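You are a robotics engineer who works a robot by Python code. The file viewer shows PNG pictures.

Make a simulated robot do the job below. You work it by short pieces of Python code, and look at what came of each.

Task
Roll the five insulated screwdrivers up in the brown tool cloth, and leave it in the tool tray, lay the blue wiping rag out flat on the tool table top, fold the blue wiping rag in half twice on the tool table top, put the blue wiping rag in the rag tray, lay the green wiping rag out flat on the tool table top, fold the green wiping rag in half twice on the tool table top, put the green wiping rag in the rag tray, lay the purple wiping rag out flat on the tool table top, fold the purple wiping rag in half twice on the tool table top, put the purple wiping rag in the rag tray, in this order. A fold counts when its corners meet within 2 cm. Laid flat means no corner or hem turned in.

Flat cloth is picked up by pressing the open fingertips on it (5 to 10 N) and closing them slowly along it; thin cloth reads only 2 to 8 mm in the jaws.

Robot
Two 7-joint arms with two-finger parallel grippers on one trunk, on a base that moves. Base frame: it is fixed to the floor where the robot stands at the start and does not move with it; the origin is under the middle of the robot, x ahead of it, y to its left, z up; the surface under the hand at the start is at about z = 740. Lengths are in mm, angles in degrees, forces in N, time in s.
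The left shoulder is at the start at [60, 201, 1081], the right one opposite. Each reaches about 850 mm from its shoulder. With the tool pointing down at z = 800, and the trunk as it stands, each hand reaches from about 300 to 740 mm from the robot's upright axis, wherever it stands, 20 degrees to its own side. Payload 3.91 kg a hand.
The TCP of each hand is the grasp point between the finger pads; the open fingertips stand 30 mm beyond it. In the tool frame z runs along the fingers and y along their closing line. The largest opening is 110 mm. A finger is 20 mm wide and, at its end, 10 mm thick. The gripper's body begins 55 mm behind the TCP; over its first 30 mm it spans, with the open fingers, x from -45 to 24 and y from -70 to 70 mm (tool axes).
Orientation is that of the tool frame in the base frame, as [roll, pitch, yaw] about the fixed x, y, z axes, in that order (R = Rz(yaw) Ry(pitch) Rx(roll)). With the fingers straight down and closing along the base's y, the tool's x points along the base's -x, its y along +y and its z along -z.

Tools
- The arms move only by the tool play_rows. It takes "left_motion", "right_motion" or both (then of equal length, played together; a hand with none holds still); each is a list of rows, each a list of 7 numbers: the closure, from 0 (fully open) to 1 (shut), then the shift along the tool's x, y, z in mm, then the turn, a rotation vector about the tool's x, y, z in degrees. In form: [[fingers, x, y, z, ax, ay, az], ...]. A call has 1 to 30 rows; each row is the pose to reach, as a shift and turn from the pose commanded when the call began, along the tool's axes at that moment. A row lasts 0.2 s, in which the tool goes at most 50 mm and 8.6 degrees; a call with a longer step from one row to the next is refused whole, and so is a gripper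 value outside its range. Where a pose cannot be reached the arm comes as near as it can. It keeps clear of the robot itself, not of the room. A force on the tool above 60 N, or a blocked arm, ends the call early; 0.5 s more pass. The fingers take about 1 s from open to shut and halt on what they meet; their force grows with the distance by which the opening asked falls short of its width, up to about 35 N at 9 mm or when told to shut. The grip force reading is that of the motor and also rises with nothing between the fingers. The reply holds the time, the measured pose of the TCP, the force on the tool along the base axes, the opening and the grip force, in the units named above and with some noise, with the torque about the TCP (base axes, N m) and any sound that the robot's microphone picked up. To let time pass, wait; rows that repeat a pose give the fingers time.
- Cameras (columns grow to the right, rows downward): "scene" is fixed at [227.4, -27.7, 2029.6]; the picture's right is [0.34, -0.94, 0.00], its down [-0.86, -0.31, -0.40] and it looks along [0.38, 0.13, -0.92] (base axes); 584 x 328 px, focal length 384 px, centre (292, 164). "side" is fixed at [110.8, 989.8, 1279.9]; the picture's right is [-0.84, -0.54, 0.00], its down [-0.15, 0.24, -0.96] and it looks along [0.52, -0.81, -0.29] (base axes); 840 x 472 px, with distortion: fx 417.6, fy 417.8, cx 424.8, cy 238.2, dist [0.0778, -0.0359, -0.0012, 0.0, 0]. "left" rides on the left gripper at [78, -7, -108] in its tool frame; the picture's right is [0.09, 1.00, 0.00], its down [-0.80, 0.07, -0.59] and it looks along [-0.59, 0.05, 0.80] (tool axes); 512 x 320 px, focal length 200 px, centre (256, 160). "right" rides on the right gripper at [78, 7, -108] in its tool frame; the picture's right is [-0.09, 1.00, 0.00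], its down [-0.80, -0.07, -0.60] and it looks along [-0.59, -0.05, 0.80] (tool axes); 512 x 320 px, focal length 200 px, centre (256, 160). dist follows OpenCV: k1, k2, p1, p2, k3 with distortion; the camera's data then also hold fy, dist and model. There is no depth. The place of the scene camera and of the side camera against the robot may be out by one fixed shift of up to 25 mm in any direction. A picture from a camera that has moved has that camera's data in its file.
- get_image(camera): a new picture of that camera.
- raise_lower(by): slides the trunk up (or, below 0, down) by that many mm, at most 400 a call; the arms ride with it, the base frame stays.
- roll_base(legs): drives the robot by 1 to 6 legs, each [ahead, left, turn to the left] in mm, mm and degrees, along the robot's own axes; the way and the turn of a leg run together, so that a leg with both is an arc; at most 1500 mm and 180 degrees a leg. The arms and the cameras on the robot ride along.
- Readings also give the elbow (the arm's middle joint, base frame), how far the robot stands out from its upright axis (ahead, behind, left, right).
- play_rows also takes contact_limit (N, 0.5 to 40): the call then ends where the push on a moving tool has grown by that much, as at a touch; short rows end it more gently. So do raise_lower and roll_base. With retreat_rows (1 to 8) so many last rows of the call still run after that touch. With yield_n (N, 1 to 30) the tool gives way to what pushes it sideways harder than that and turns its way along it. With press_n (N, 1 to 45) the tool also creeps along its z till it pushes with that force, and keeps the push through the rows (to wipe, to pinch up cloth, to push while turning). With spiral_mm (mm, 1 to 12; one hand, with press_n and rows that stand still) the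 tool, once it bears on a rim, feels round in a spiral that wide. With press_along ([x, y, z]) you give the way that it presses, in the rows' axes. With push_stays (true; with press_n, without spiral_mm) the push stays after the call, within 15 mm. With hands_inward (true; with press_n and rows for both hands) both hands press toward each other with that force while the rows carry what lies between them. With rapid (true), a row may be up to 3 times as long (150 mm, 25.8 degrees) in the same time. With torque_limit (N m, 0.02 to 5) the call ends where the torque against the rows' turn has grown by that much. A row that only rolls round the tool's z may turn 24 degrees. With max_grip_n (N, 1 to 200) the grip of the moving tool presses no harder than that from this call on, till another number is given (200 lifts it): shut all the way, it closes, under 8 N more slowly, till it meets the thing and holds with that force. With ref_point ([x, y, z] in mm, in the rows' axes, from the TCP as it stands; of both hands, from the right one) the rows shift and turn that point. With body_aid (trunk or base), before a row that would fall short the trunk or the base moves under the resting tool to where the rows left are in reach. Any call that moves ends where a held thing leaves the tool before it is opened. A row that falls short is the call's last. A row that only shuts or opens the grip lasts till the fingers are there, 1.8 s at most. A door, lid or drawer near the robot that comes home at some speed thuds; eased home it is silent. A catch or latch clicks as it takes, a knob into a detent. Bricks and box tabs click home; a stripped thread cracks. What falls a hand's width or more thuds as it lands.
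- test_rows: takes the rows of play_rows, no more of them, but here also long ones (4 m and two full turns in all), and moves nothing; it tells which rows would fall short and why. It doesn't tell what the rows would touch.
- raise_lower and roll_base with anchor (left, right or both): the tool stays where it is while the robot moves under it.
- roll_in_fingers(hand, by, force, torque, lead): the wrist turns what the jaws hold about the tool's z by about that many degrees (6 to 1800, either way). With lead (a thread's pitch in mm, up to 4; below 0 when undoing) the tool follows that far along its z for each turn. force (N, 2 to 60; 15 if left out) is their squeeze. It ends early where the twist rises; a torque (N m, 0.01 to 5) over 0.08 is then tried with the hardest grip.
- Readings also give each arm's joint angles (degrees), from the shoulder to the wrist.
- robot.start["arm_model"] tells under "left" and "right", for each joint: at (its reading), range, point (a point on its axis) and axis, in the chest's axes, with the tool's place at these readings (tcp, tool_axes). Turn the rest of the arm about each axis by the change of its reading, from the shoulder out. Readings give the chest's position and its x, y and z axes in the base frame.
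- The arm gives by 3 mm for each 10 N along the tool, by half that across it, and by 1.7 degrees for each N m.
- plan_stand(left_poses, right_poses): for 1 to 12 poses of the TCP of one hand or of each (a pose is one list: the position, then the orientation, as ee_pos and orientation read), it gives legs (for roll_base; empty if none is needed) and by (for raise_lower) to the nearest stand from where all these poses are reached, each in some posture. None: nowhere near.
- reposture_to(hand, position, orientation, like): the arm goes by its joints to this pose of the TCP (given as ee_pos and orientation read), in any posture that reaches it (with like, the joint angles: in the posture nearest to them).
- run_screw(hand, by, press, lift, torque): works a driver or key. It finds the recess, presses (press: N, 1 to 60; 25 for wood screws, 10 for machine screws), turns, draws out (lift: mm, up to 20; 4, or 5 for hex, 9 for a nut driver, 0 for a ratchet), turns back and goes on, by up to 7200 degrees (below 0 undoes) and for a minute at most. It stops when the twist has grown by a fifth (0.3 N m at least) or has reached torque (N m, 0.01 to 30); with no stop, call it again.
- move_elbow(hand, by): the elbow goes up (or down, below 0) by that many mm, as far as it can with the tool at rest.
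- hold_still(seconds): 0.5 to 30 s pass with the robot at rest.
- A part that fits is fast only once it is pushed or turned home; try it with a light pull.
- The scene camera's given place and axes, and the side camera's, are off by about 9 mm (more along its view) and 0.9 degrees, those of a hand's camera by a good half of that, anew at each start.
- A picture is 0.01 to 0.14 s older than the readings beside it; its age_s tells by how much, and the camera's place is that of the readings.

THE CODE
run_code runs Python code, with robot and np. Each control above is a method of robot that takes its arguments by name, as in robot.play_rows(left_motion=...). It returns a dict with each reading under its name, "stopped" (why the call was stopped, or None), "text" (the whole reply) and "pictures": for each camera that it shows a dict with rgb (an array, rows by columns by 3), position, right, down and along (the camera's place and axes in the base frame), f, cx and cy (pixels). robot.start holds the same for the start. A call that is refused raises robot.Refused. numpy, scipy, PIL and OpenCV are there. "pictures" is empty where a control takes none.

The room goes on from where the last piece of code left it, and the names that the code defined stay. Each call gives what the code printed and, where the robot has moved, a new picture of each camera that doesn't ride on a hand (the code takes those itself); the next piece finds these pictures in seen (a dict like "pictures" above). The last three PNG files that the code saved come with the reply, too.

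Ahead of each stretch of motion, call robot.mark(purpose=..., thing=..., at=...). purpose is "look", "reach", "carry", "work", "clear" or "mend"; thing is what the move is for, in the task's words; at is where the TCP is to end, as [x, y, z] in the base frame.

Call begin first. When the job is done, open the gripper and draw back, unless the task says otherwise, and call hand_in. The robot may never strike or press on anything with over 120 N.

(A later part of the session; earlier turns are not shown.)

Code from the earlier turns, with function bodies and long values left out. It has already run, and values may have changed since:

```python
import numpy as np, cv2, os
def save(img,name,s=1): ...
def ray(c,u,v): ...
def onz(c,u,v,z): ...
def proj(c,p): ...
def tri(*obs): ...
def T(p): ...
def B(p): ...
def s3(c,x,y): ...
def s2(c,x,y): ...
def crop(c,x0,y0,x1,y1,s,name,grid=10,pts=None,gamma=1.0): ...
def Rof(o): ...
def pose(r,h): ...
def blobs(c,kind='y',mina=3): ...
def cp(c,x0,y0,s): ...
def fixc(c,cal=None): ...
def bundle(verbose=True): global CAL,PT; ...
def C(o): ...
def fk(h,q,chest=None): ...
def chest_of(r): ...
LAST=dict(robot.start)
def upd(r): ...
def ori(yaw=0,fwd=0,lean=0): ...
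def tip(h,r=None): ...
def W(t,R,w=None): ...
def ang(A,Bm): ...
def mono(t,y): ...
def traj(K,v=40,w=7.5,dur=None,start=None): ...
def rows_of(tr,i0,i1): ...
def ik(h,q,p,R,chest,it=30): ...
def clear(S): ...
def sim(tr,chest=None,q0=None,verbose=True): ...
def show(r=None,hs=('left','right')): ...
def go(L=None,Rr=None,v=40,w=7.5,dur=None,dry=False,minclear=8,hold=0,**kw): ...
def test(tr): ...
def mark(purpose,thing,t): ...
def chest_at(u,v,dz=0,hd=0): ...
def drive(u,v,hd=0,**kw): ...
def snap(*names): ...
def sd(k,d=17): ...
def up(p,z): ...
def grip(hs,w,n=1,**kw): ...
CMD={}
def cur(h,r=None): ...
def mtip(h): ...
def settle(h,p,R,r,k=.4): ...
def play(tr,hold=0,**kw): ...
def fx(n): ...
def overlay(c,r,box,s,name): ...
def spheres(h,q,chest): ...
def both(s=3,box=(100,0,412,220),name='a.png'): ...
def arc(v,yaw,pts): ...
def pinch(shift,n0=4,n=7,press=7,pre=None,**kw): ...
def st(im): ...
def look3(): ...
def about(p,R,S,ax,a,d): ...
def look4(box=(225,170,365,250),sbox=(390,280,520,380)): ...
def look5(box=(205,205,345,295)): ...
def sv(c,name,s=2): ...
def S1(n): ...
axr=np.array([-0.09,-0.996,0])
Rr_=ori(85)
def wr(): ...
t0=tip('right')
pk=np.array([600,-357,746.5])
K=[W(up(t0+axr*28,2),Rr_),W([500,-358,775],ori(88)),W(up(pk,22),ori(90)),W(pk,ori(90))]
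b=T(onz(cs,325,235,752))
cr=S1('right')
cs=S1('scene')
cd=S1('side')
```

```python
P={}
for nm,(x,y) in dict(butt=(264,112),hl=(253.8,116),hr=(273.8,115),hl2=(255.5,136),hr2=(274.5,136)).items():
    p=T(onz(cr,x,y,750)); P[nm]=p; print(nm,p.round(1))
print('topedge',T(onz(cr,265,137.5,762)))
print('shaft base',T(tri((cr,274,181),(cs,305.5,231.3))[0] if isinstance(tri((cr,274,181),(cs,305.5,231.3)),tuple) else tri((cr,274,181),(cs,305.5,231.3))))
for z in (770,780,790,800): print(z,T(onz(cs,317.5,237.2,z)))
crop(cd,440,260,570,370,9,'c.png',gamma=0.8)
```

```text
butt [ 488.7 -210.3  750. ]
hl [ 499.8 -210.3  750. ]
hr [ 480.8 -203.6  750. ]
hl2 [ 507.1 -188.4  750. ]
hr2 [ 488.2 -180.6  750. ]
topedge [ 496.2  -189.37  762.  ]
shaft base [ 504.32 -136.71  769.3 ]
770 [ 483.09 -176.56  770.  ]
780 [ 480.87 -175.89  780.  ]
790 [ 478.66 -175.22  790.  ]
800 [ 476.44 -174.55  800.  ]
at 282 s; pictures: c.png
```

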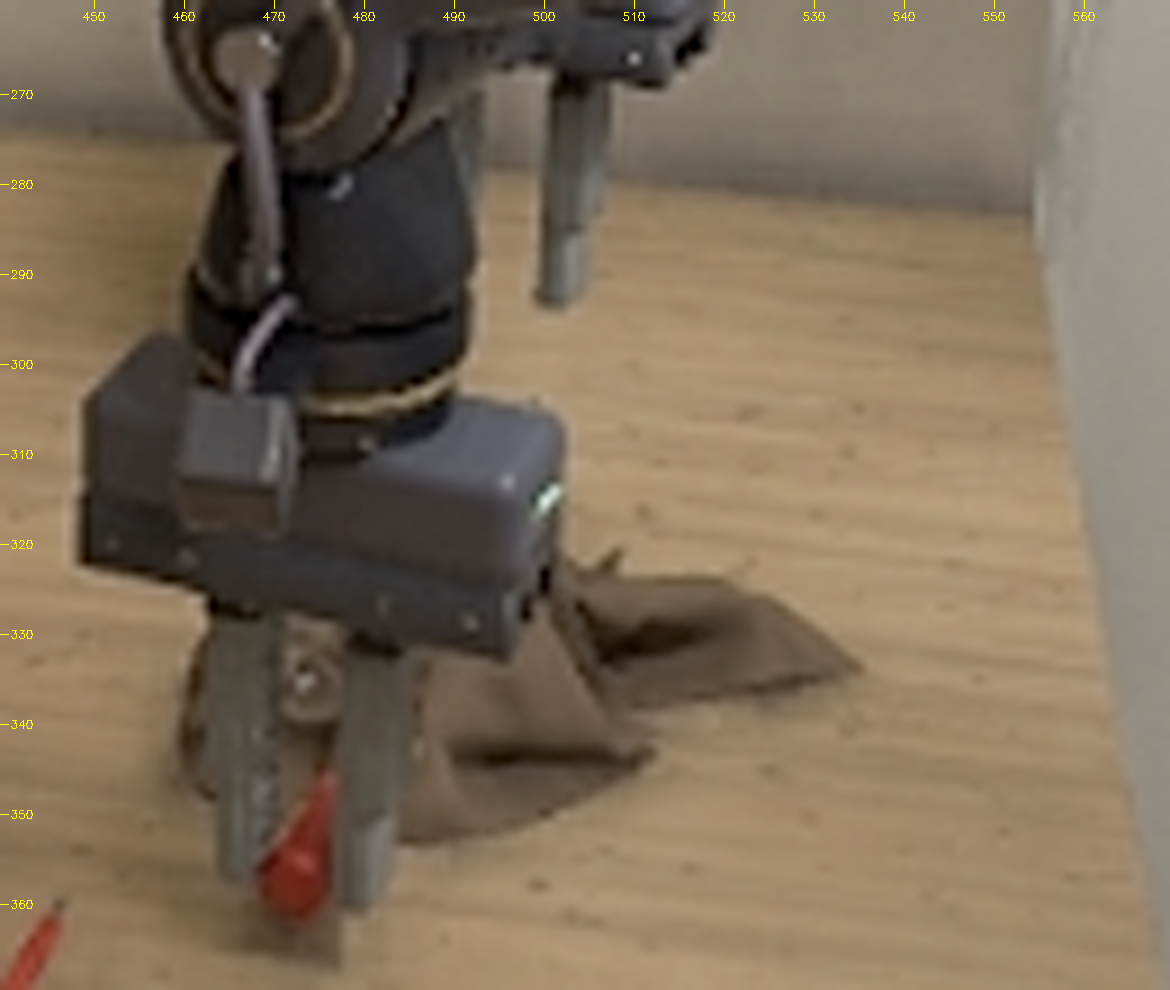

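```python
axr=np.array([-0.31,-0.951,0]); Rr_=ori(72)
g=np.array([489.3,-210.5,745.5])-axr*9.5
mark('mend','insulated screwdriver',up(g,30))
go(None,[W(up(g+axr*5,22),Rr_,28),W(g,Rr_,28)],dur=[3,4])
cr=S1('right'); crop(cr,150,60,370,210,5,'a.png',gamma=0.8)
grip(['right'],0,2,max_grip_n=200)
show(hs=('right',))
if 18<LAST['right_width']<21.5:
    mark('mend','insulated screwdriver',up(g+axr*110,38))
    go(None,[W(up(g+axr*15,4),Rr_),W(up(g+axr*110,8),Rr_)],v=5,contact_limit=20)
show()
cs=S1('scene'); cd=S1('side')
crop(cs,225,185,385,285,9,'b.png',gamma=0.8)
```

```text
right tip [ 493.28 -201.09  748.1 ] w 19.5 g 34.8 F [0.51 0.24 1.  ] q [-16.  28.  -2. 114. -26.  46. -38.] elb [ 306. -328. 1194.]
t 285.3 stopped None chest [ 90.75 -69.22 902.  ]
left tip [522.61  73.37 760.6 ] w 19.9 g 34.6 F [-1.18 -0.32  0.1 ] q [-29.  31. -20. 107. -13.  48. -82.] elb [ 305.  153. 1202.]
right tip [ 458.37 -306.69  754.7 ] w 19.5 g 35.0 F [ 0.5  -0.07 -0.9 ] q [ -4.  16.  -6. 121. -26.  45. -54.] elb [ 246. -378. 1208.]
t 291.4 stopped None chest [ 90.69 -69.4  902.  ]
at 292 s; pictures: scene, side, a.png, b.png
```

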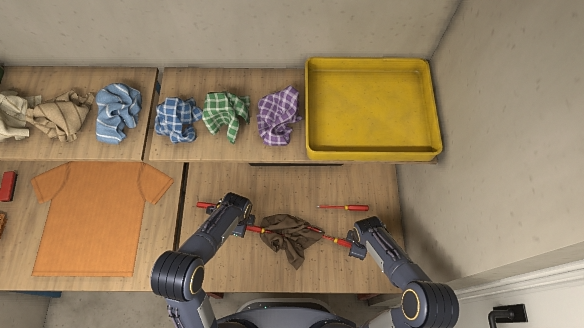

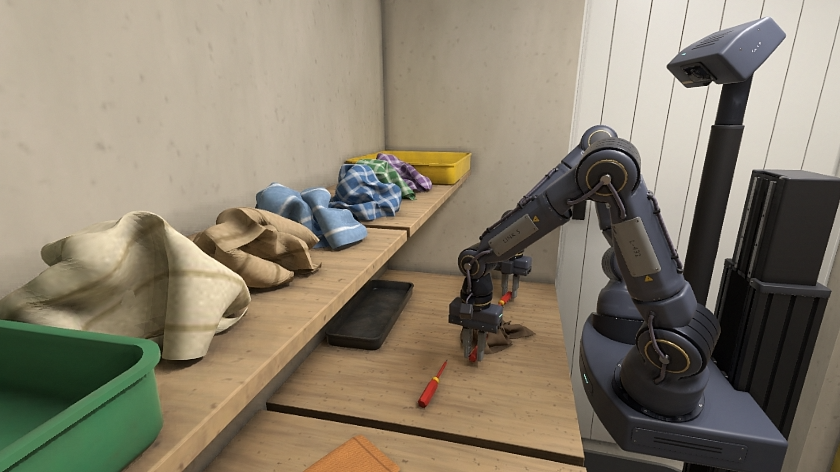

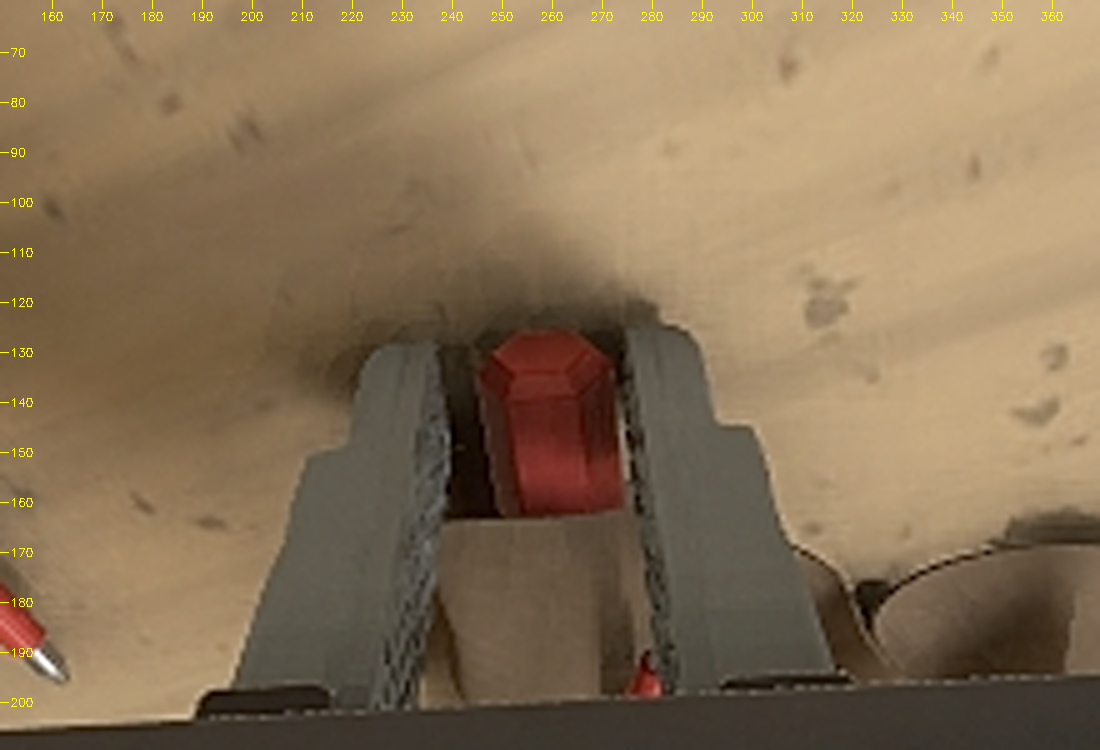

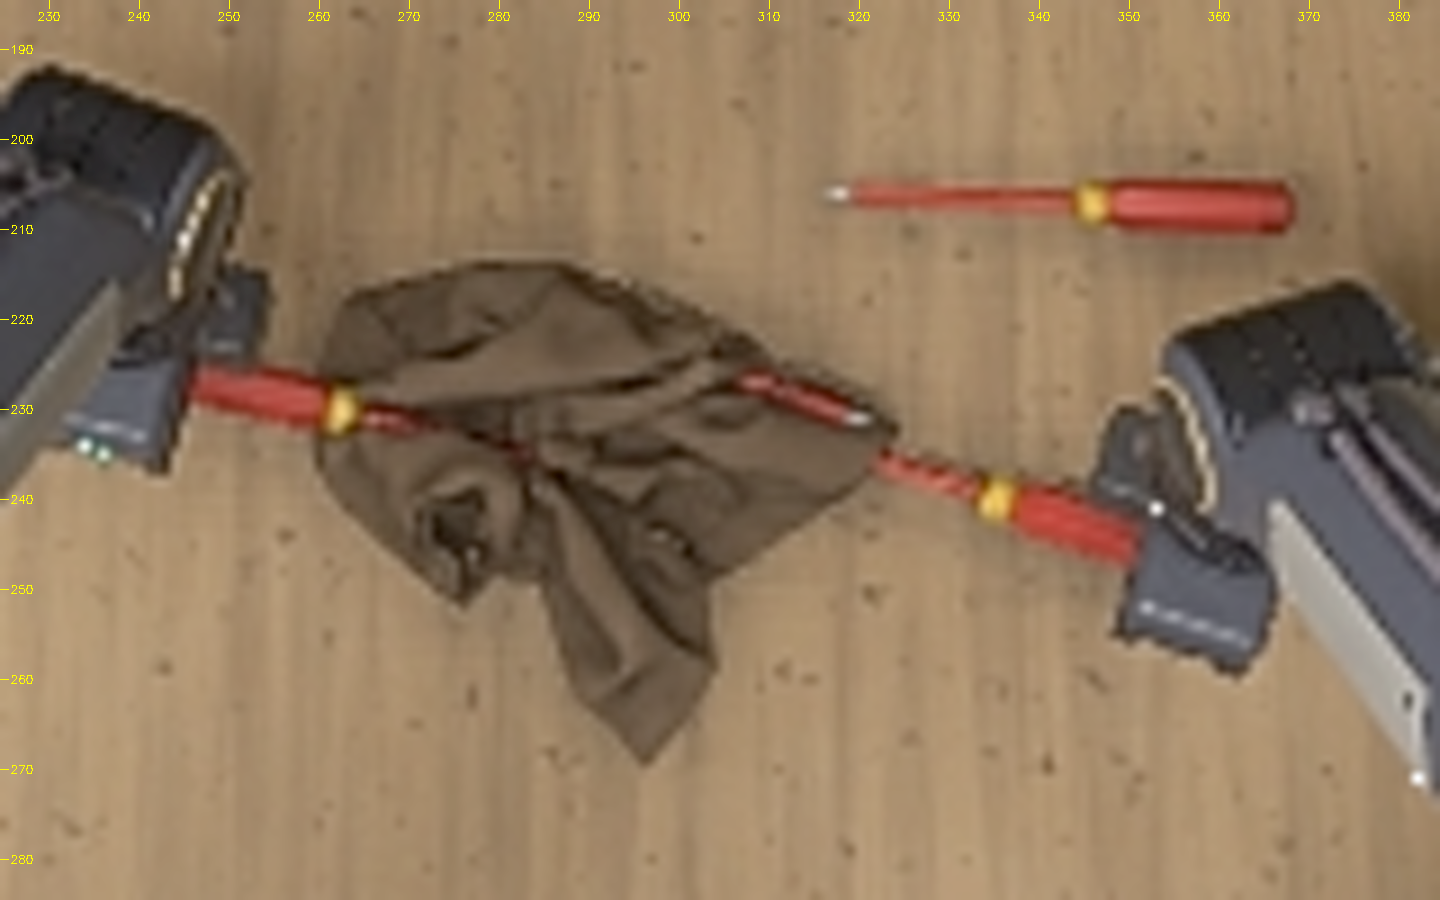

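```python
t0=tip('right'); CMD['right']=cur('right',LAST)
pk=np.array([552,-357,746.5])
mark('mend','insulated screwdriver',up(pk,30))
K=[W(up(t0+axr*45,2),Rr_),W([480,-359,772],ori(80)),W(up(pk,20),ori(90)),W(pk,ori(90))]
go(None,K,v=[14,20,30,10],minclear=8)
grip(['right'],30,2)
c1=T(onz(cs,296,269,742)); print(c1)
mark('mend','brown tool cloth',[c1[0]+20,c1[1]-10,850])
go(None,[W(up(pk,40),ori(90),30),W([450,-220,825],ori(45),32),W([c1[0]+20,c1[1]-10,820],ori(0),32)],v=[25,45,45])
show()
cr=S1('right'); cs=S1('scene'); cd=S1('side')
crop(cr,100,20,420,220,4,'a.png',gamma=0.8)
crop(cs,225,185,385,285,9,'b.png',gamma=0.8)
```

```text
[ 383.1  -105.82  742.  ]
left tip [522.54  73.5  760.5 ] w 19.9 g 34.7 F [-0.19  0.07 -0.7 ] q [-29.  31. -20. 107. -13.  48. -82.] elb [ 305.  153. 1202.]
right tip [ 404.29 -116.63  818.9 ] w 30.9 g 0.0 F [ 0.13  0.06 -0.4 ] q [-41.  19.  -3. 119. -18.  56.  50.] elb [ 235. -313. 1228.]
t 298.7 stopped None chest [ 90.66 -69.18 902.2 ]
at 299 s; pictures: scene, side, a.png, b.png
```

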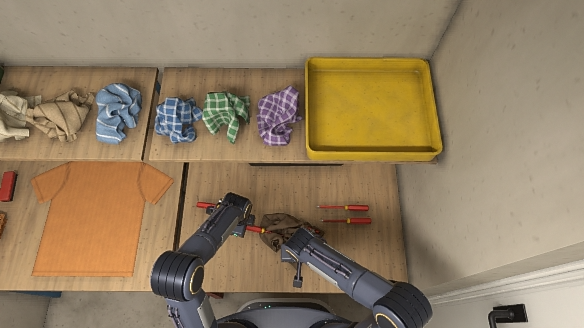

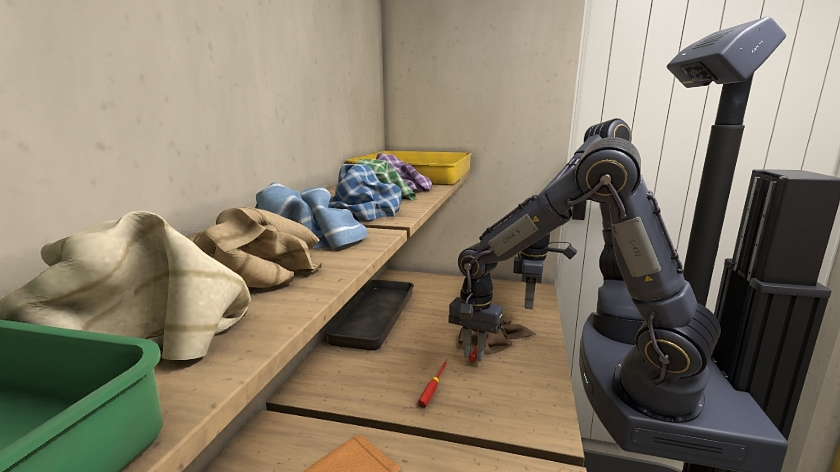

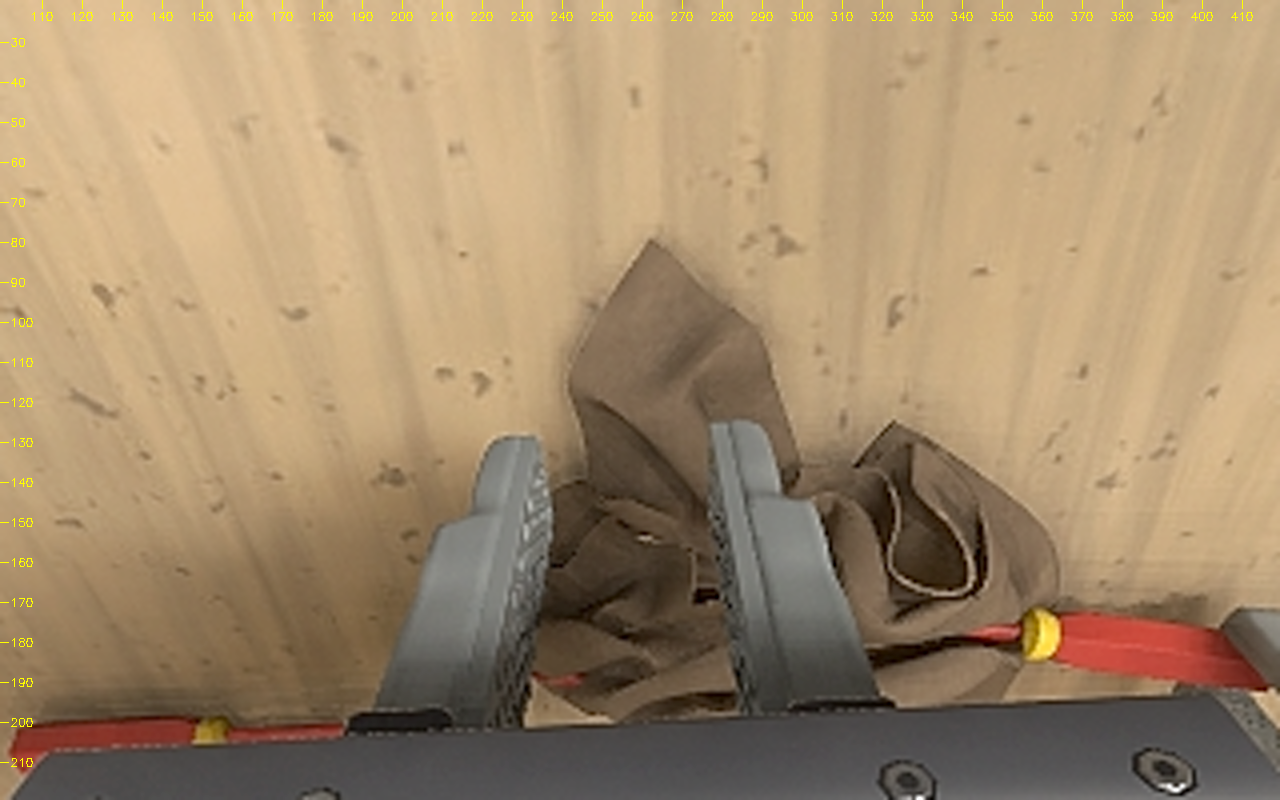

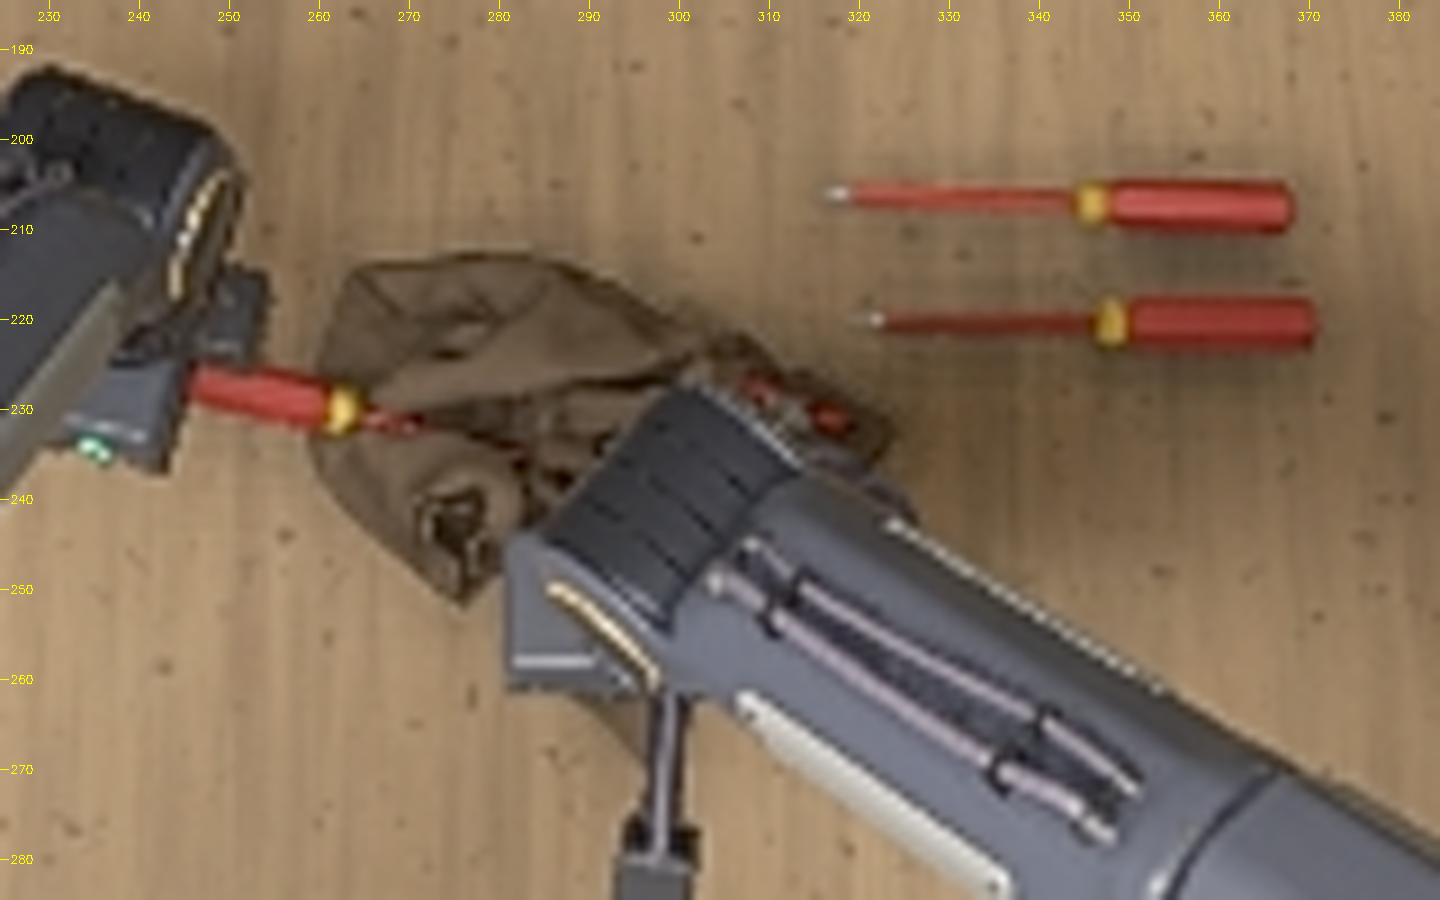

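```python
for x,y in [(262.5,79),(242,115),(288,101),(266,100)]: print(T(onz(cr,x,y,743)))
c1=T(onz(cr,262.5,79,743)); c2=T(onz(cr,266,100,743))
d=c2-c1; d/=np.linalg.norm(d)
g=c1+d*25; g[2]=745
mark('mend','brown tool cloth',up(g,30))
go(None,[W(up(g,20),ori(0),28),W(g,ori(0),28)],dur=[3,2])
pinch({'right':np.zeros(3)})
show()
```

```text
[ 378.22 -107.67  743.  ]
[ 414.61 -133.18  743.  ]
[403.09 -82.09 743.  ]
[ 399.93 -105.45  743.  ]
left tip [522.44  73.65 760.6 ] w 19.9 g 34.4 F [-0.52  0.93 -0.5 ] q [-29.  31. -20. 107. -13.  48. -82.] elb [ 305.  153. 1202.]
right tip [ 403.24 -106.01  742.2 ] w 0.5 g 35.1 F [-0.14  1.11  7.4 ] q [-40.  30.  -5. 123. -22.  40.  54.] elb [ 282. -271. 1214.]
t 304.7 stopped None chest [ 90.5  -69.02 902.2 ]
at 305 s; pictures: scene, side
```

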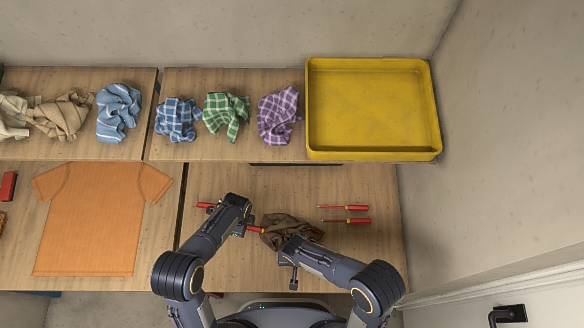

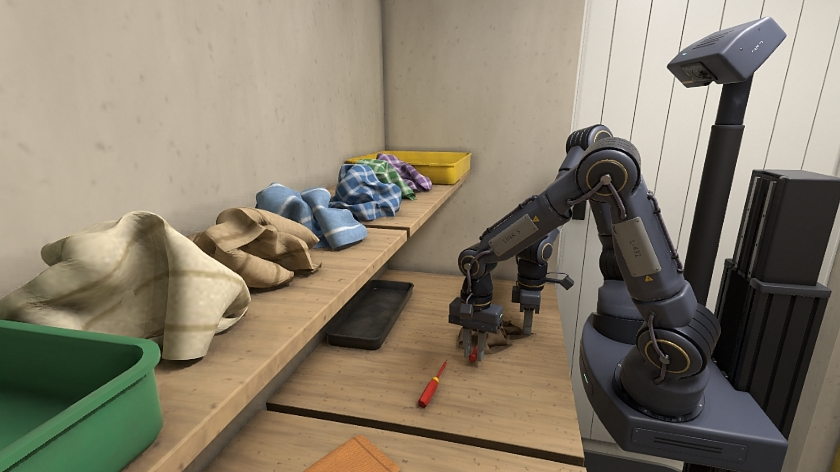

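```python
cr=S1('right'); crop(cr,170,60,350,210,7,'a.png',gamma=0.7)
print(LAST['text'])
```

```text
time: 304.7
left_ee_pos: [467.4, 244.4, 790.6]
left_orientation: [179.7, -0.1, 97.7]
left_wrist_force: [-0.8, 0.7, -0.5]
left_mean force: [0.13, -0.19, -0.31]
left_moment: [0.0, 0.0, 0.02]
left_width: 19.9
left_grasp_force: 34.4
left_joint angles: [-28.9, 31.2, -19.7, 106.8, -13.1, 48.0, -81.7]
left_elbow: [235.6, 246.3, 1202.0]
right_ee_pos: [415.3, 35.2, 772.2]
right_orientation: [180.0, 0.3, -160.6]
right_wrist_force: [-0.5, 1.0, 7.4]
right_mean force: [0.28, -0.48, 6.85]
right_moment: [0.0, 0.07, 0.0]
right_width: 0.5
right_grasp_force: 35.1
right_joint angles: [-39.6, 30.1, -5.0, 123.2, -21.7, 40.3, 53.8]
right_elbow: [356.3, -160.5, 1214.4]
right joints allow a turn about the tool's z of: [200.0, -270.0]
trunk travel left (down, up): [-345.0, 245.0]
robot x, y, heading: [107.2, -36.3, 19.9]
stands out: [493.0, 287.0, 296.0, 299.0]
chest position: [108.4, -34.7, 902.2]
chest axes: [[0.9398, 0.3417, -0.0006], [-0.3417, 0.9398, -0.0001], [0.0005, 0.0003, 1.0]]
at 305 s; pictures: a.png
```

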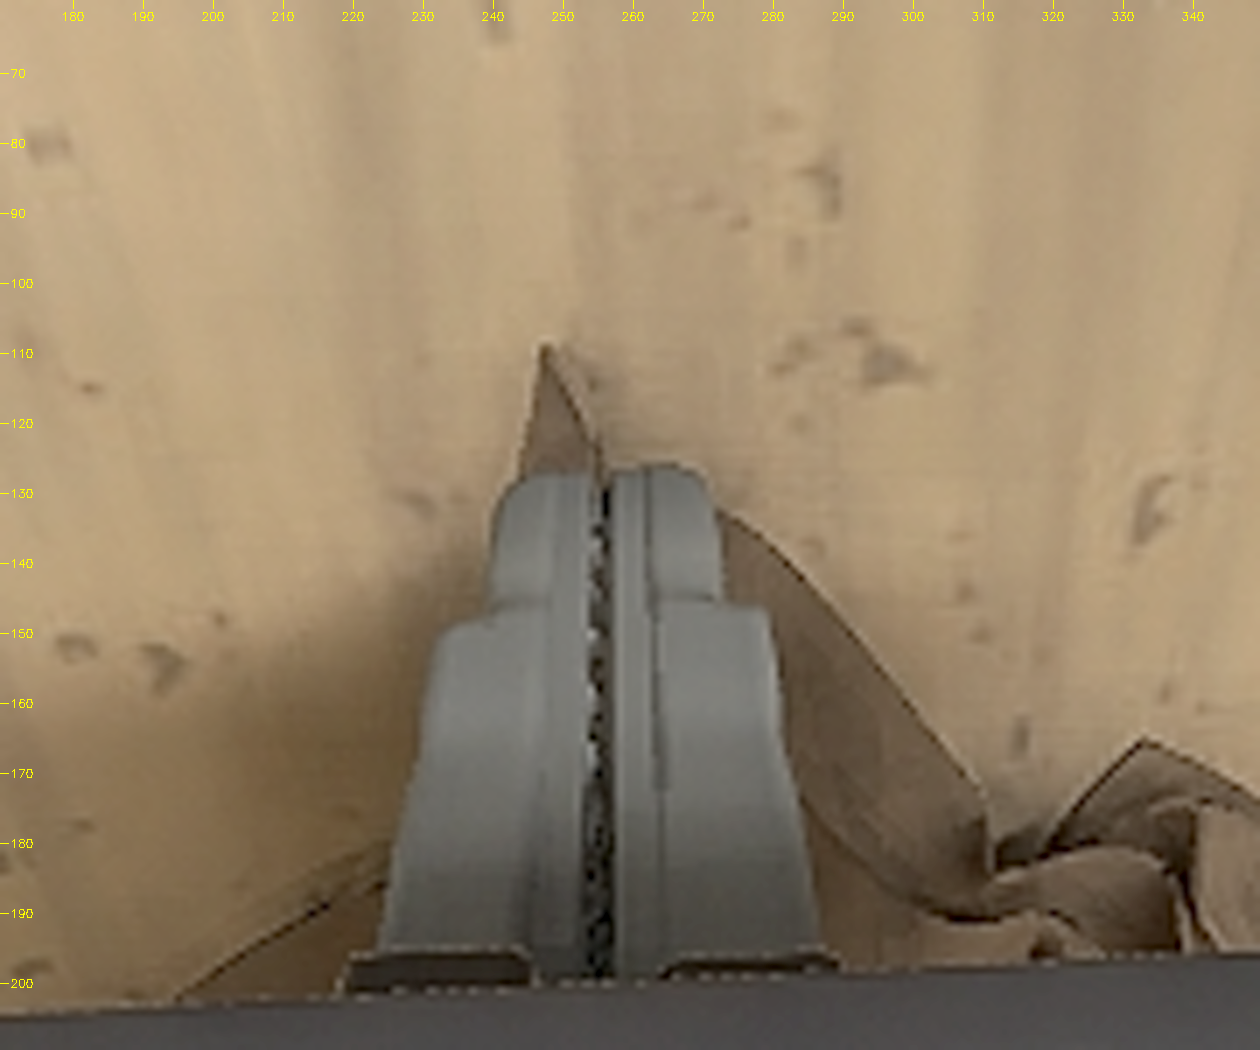

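```python
CMD['right']=cur('right',LAST)
go(None,[W(up(g,20),ori(0))],dur=[3])
show(hs=('right',))
cr=S1('right'); crop(cr,170,60,350,210,7,'a.png',gamma=0.7)
```

```text
right tip [ 403.04 -104.73  762.  ] w 0.2 g 35.0 F [-0.61 -0.53  0.2 ] q [-40.  27.  -4. 122. -20.  45.  52.] elb [ 268. -280. 1218.]
t 305.6 stopped None chest [ 90.66 -69.18 902.2 ]
at 306 s; pictures: scene, side, a.png
```

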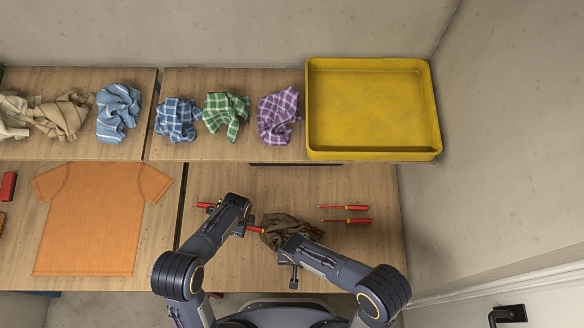

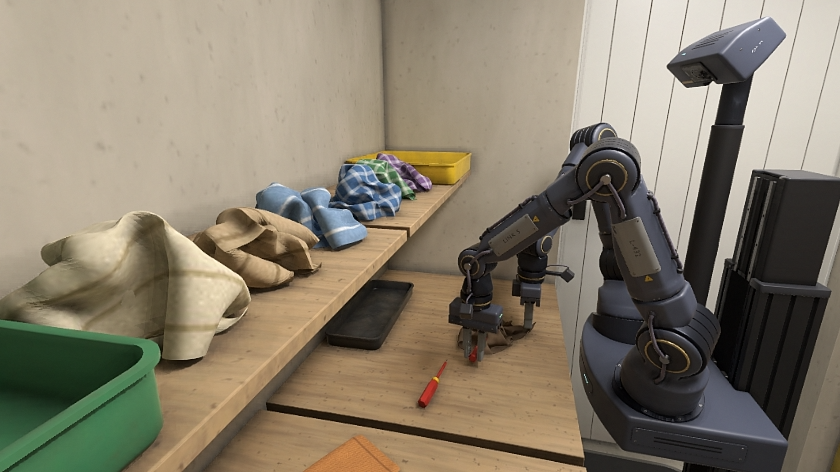

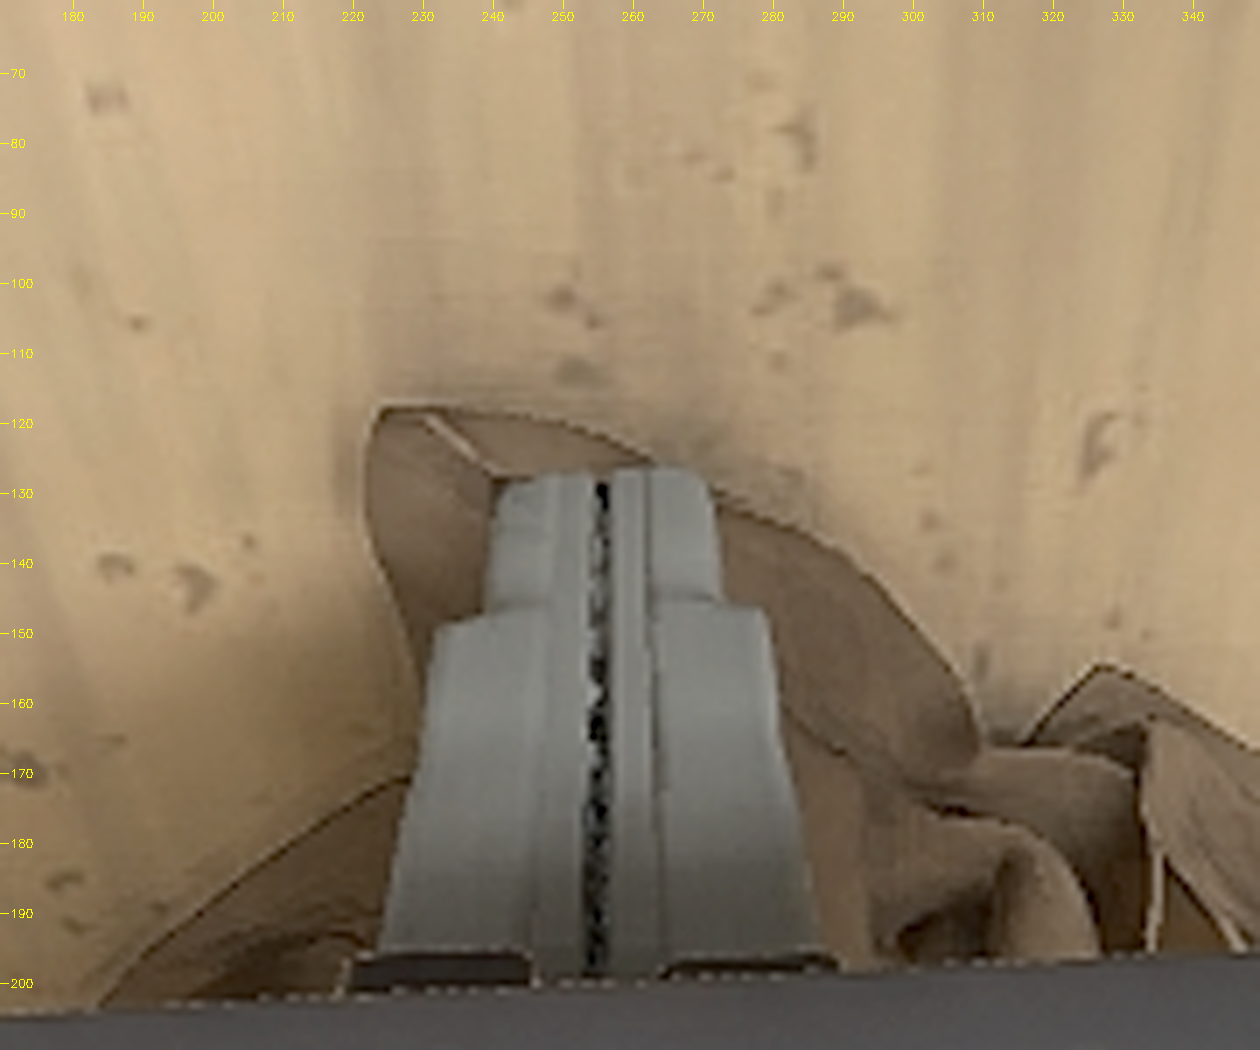

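```python
go(None,[W(up(g,26)+np.array([4,-6,0]),ori(0),44)],dur=[3])
show(hs=('right',))
cr=S1('right'); crop(cr,170,60,350,210,7,'a.png',gamma=0.7)
cd=S1('side');crop(cd,470,280,570,370,10,'c.png',gamma=0.8)
```

```text
right tip [ 408.04 -110.68  768.4 ] w 44.5 g 0.0 F [0.1  0.28 0.8 ] q [-39.  26.  -4. 122. -20.  46.  52.] elb [ 266. -285. 1217.]
t 308.4 stopped None chest [ 90.66 -69.18 902.2 ]
at 309 s; pictures: scene, side, a.png, c.png
```

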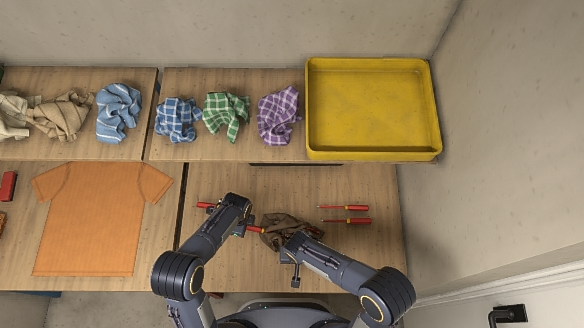

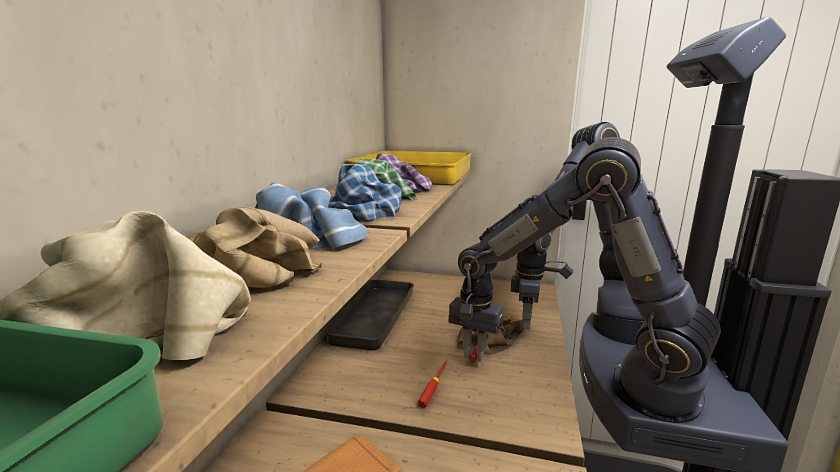

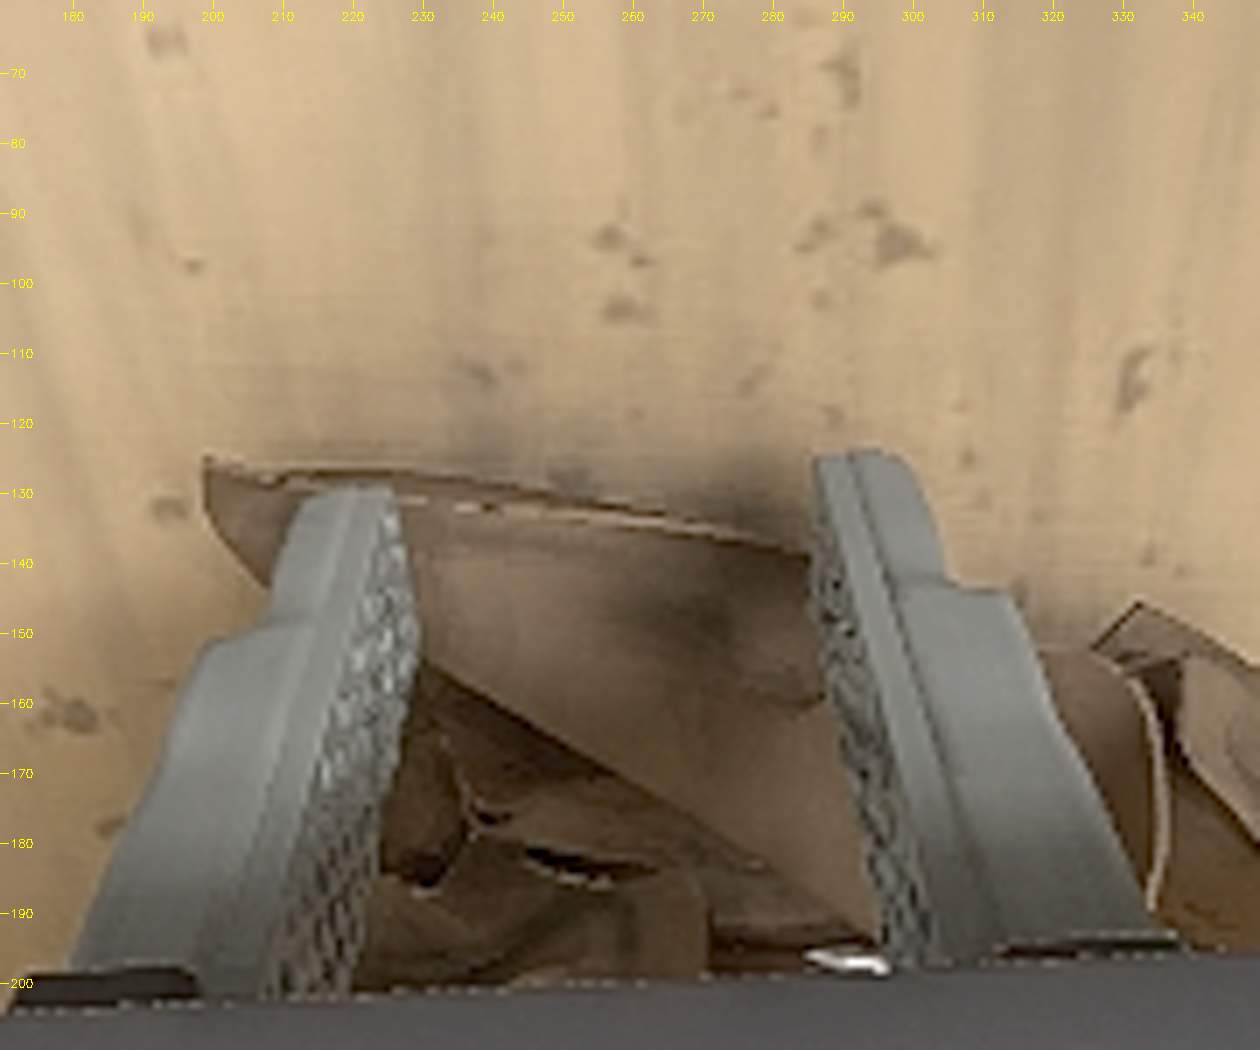

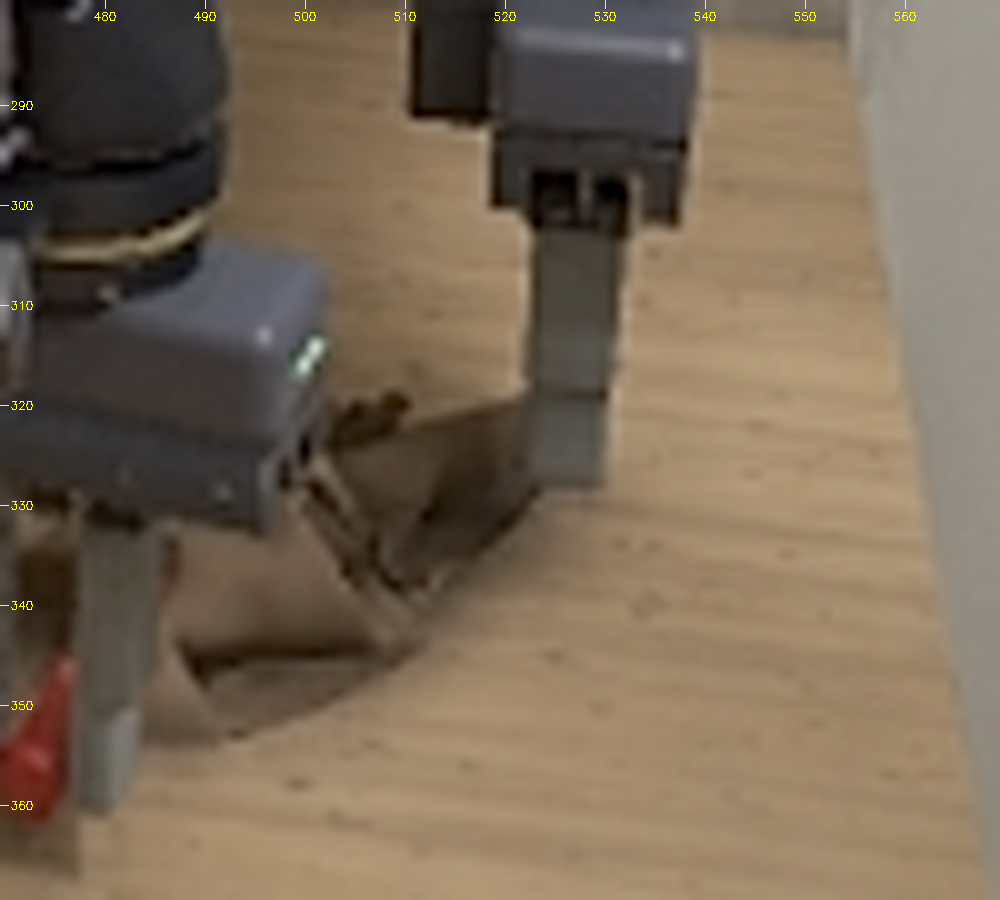

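```python
for x,y in [(198,125),(200,135),(230,153),(230,127),(286,139),(260,171),(292,191),(270,150),(290,197)]: print((x,y),T(onz(cr,x,y,745)))
cs=S1('scene'); cl=S1('left')
crop(cs,245,205,345,275,12,'b.png',gamma=0.8)
crop(cl,60,100,300,260,5,'c.png',gamma=0.8)
cr2=S1('right'); crop(cr2,170,60,350,210,7,'a.png',gamma=0.7)
```

```text
(198, 125) [ 401.06 -160.17  745.  ]
(200, 135) [ 410.92 -160.91  745.  ]
(230, 153) [ 432.63 -137.22  745.  ]
(230, 127) [ 405.35 -132.76  745.  ]
(286, 139) [421.73 -83.85 745.  ]
(260, 171) [ 457.35 -110.24  745.  ]
(292, 191) [489.06 -76.96 745.  ]
(270, 150) [432.48 -98.91 745.  ]
(290, 197) [498.48 -79.02 745.  ]
at 309 s; pictures: b.png, c.png, a.png
```

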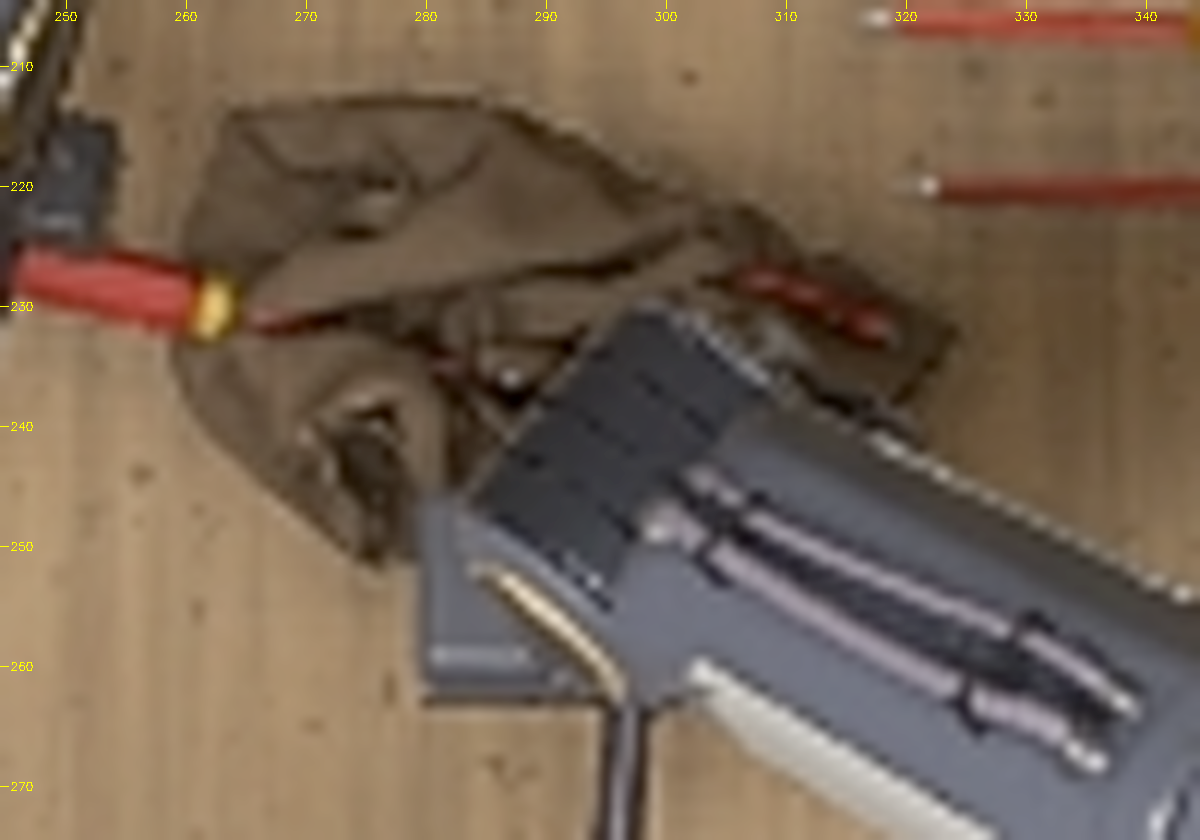

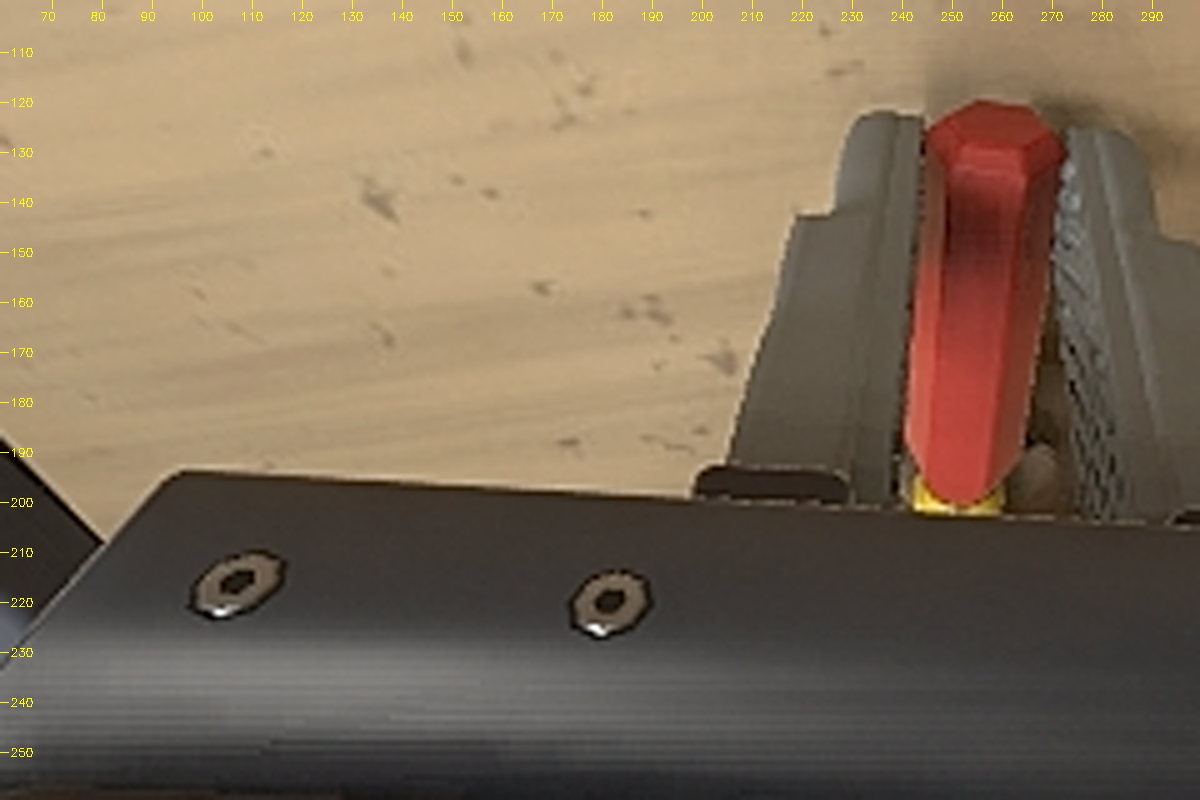

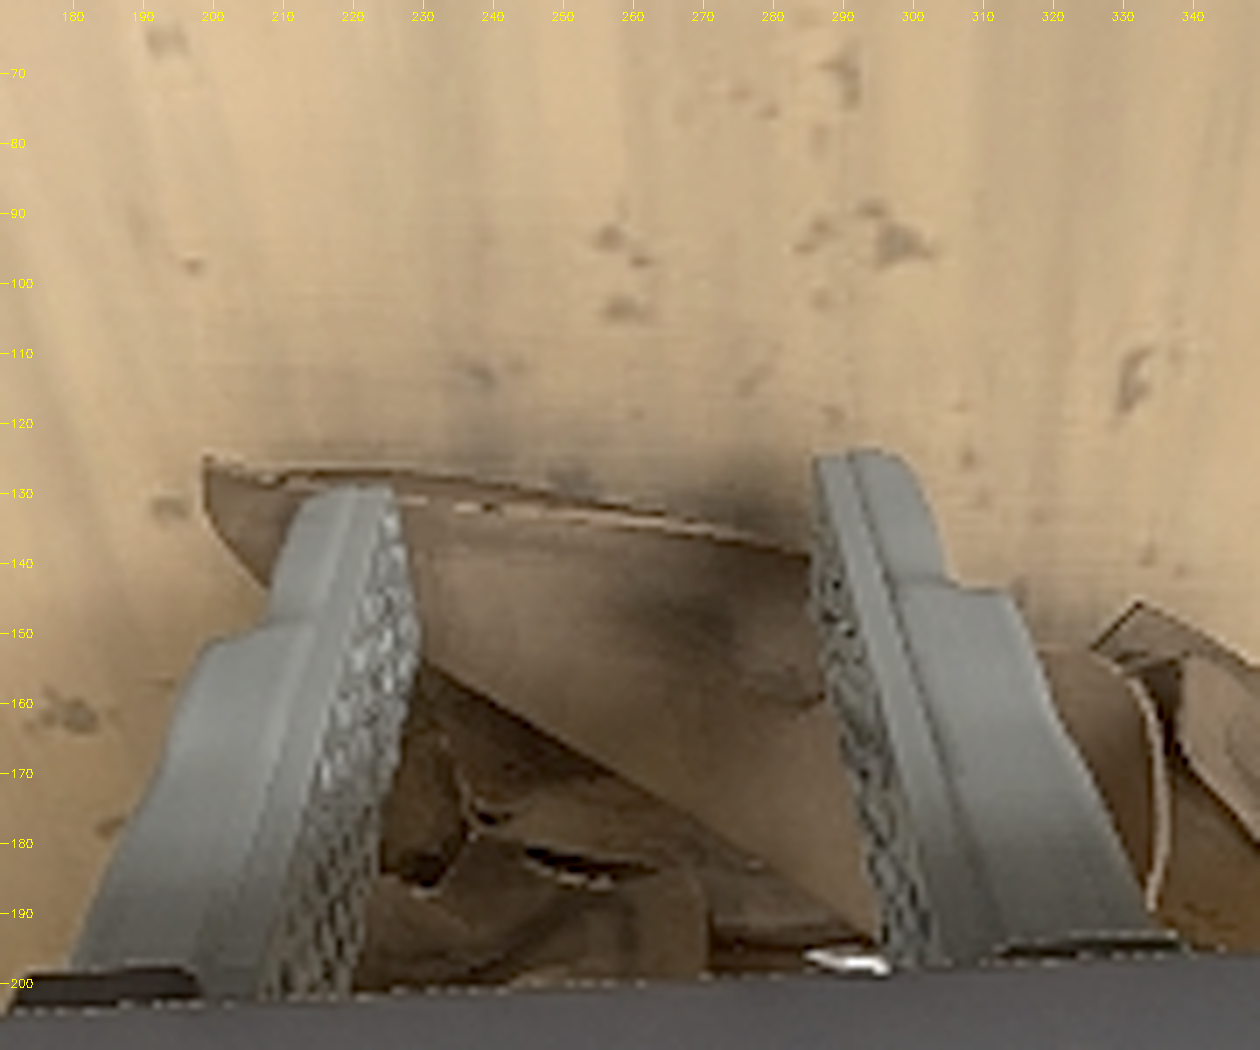

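```python
g=np.array([428,-110,746.])
mark('mend','brown tool cloth',up(g,30))
go(None,[W(up(g,12),ori(-22),44),W(g,ori(-22),44)],dur=[3,2])
cr=S1('right'); crop(cr,170,60,350,210,6,'a.png',gamma=0.7)
pinch({'right':np.zeros(3)})
show(hs=('right',))
cr=S1('right'); crop(cr,170,60,350,210,6,'b.png',gamma=0.7)
```

```text
right tip [ 426.92 -109.24  741.5 ] w 2.5 g 33.2 F [-0.24 -0.98  8.  ] q [-41.  32. -10. 119. -18.  41.  68.] elb [ 289. -259. 1215.]
t 314.3 stopped None chest [ 90.56 -69.15 902.2 ]
at 314 s; pictures: scene, side, a.png, b.png
```

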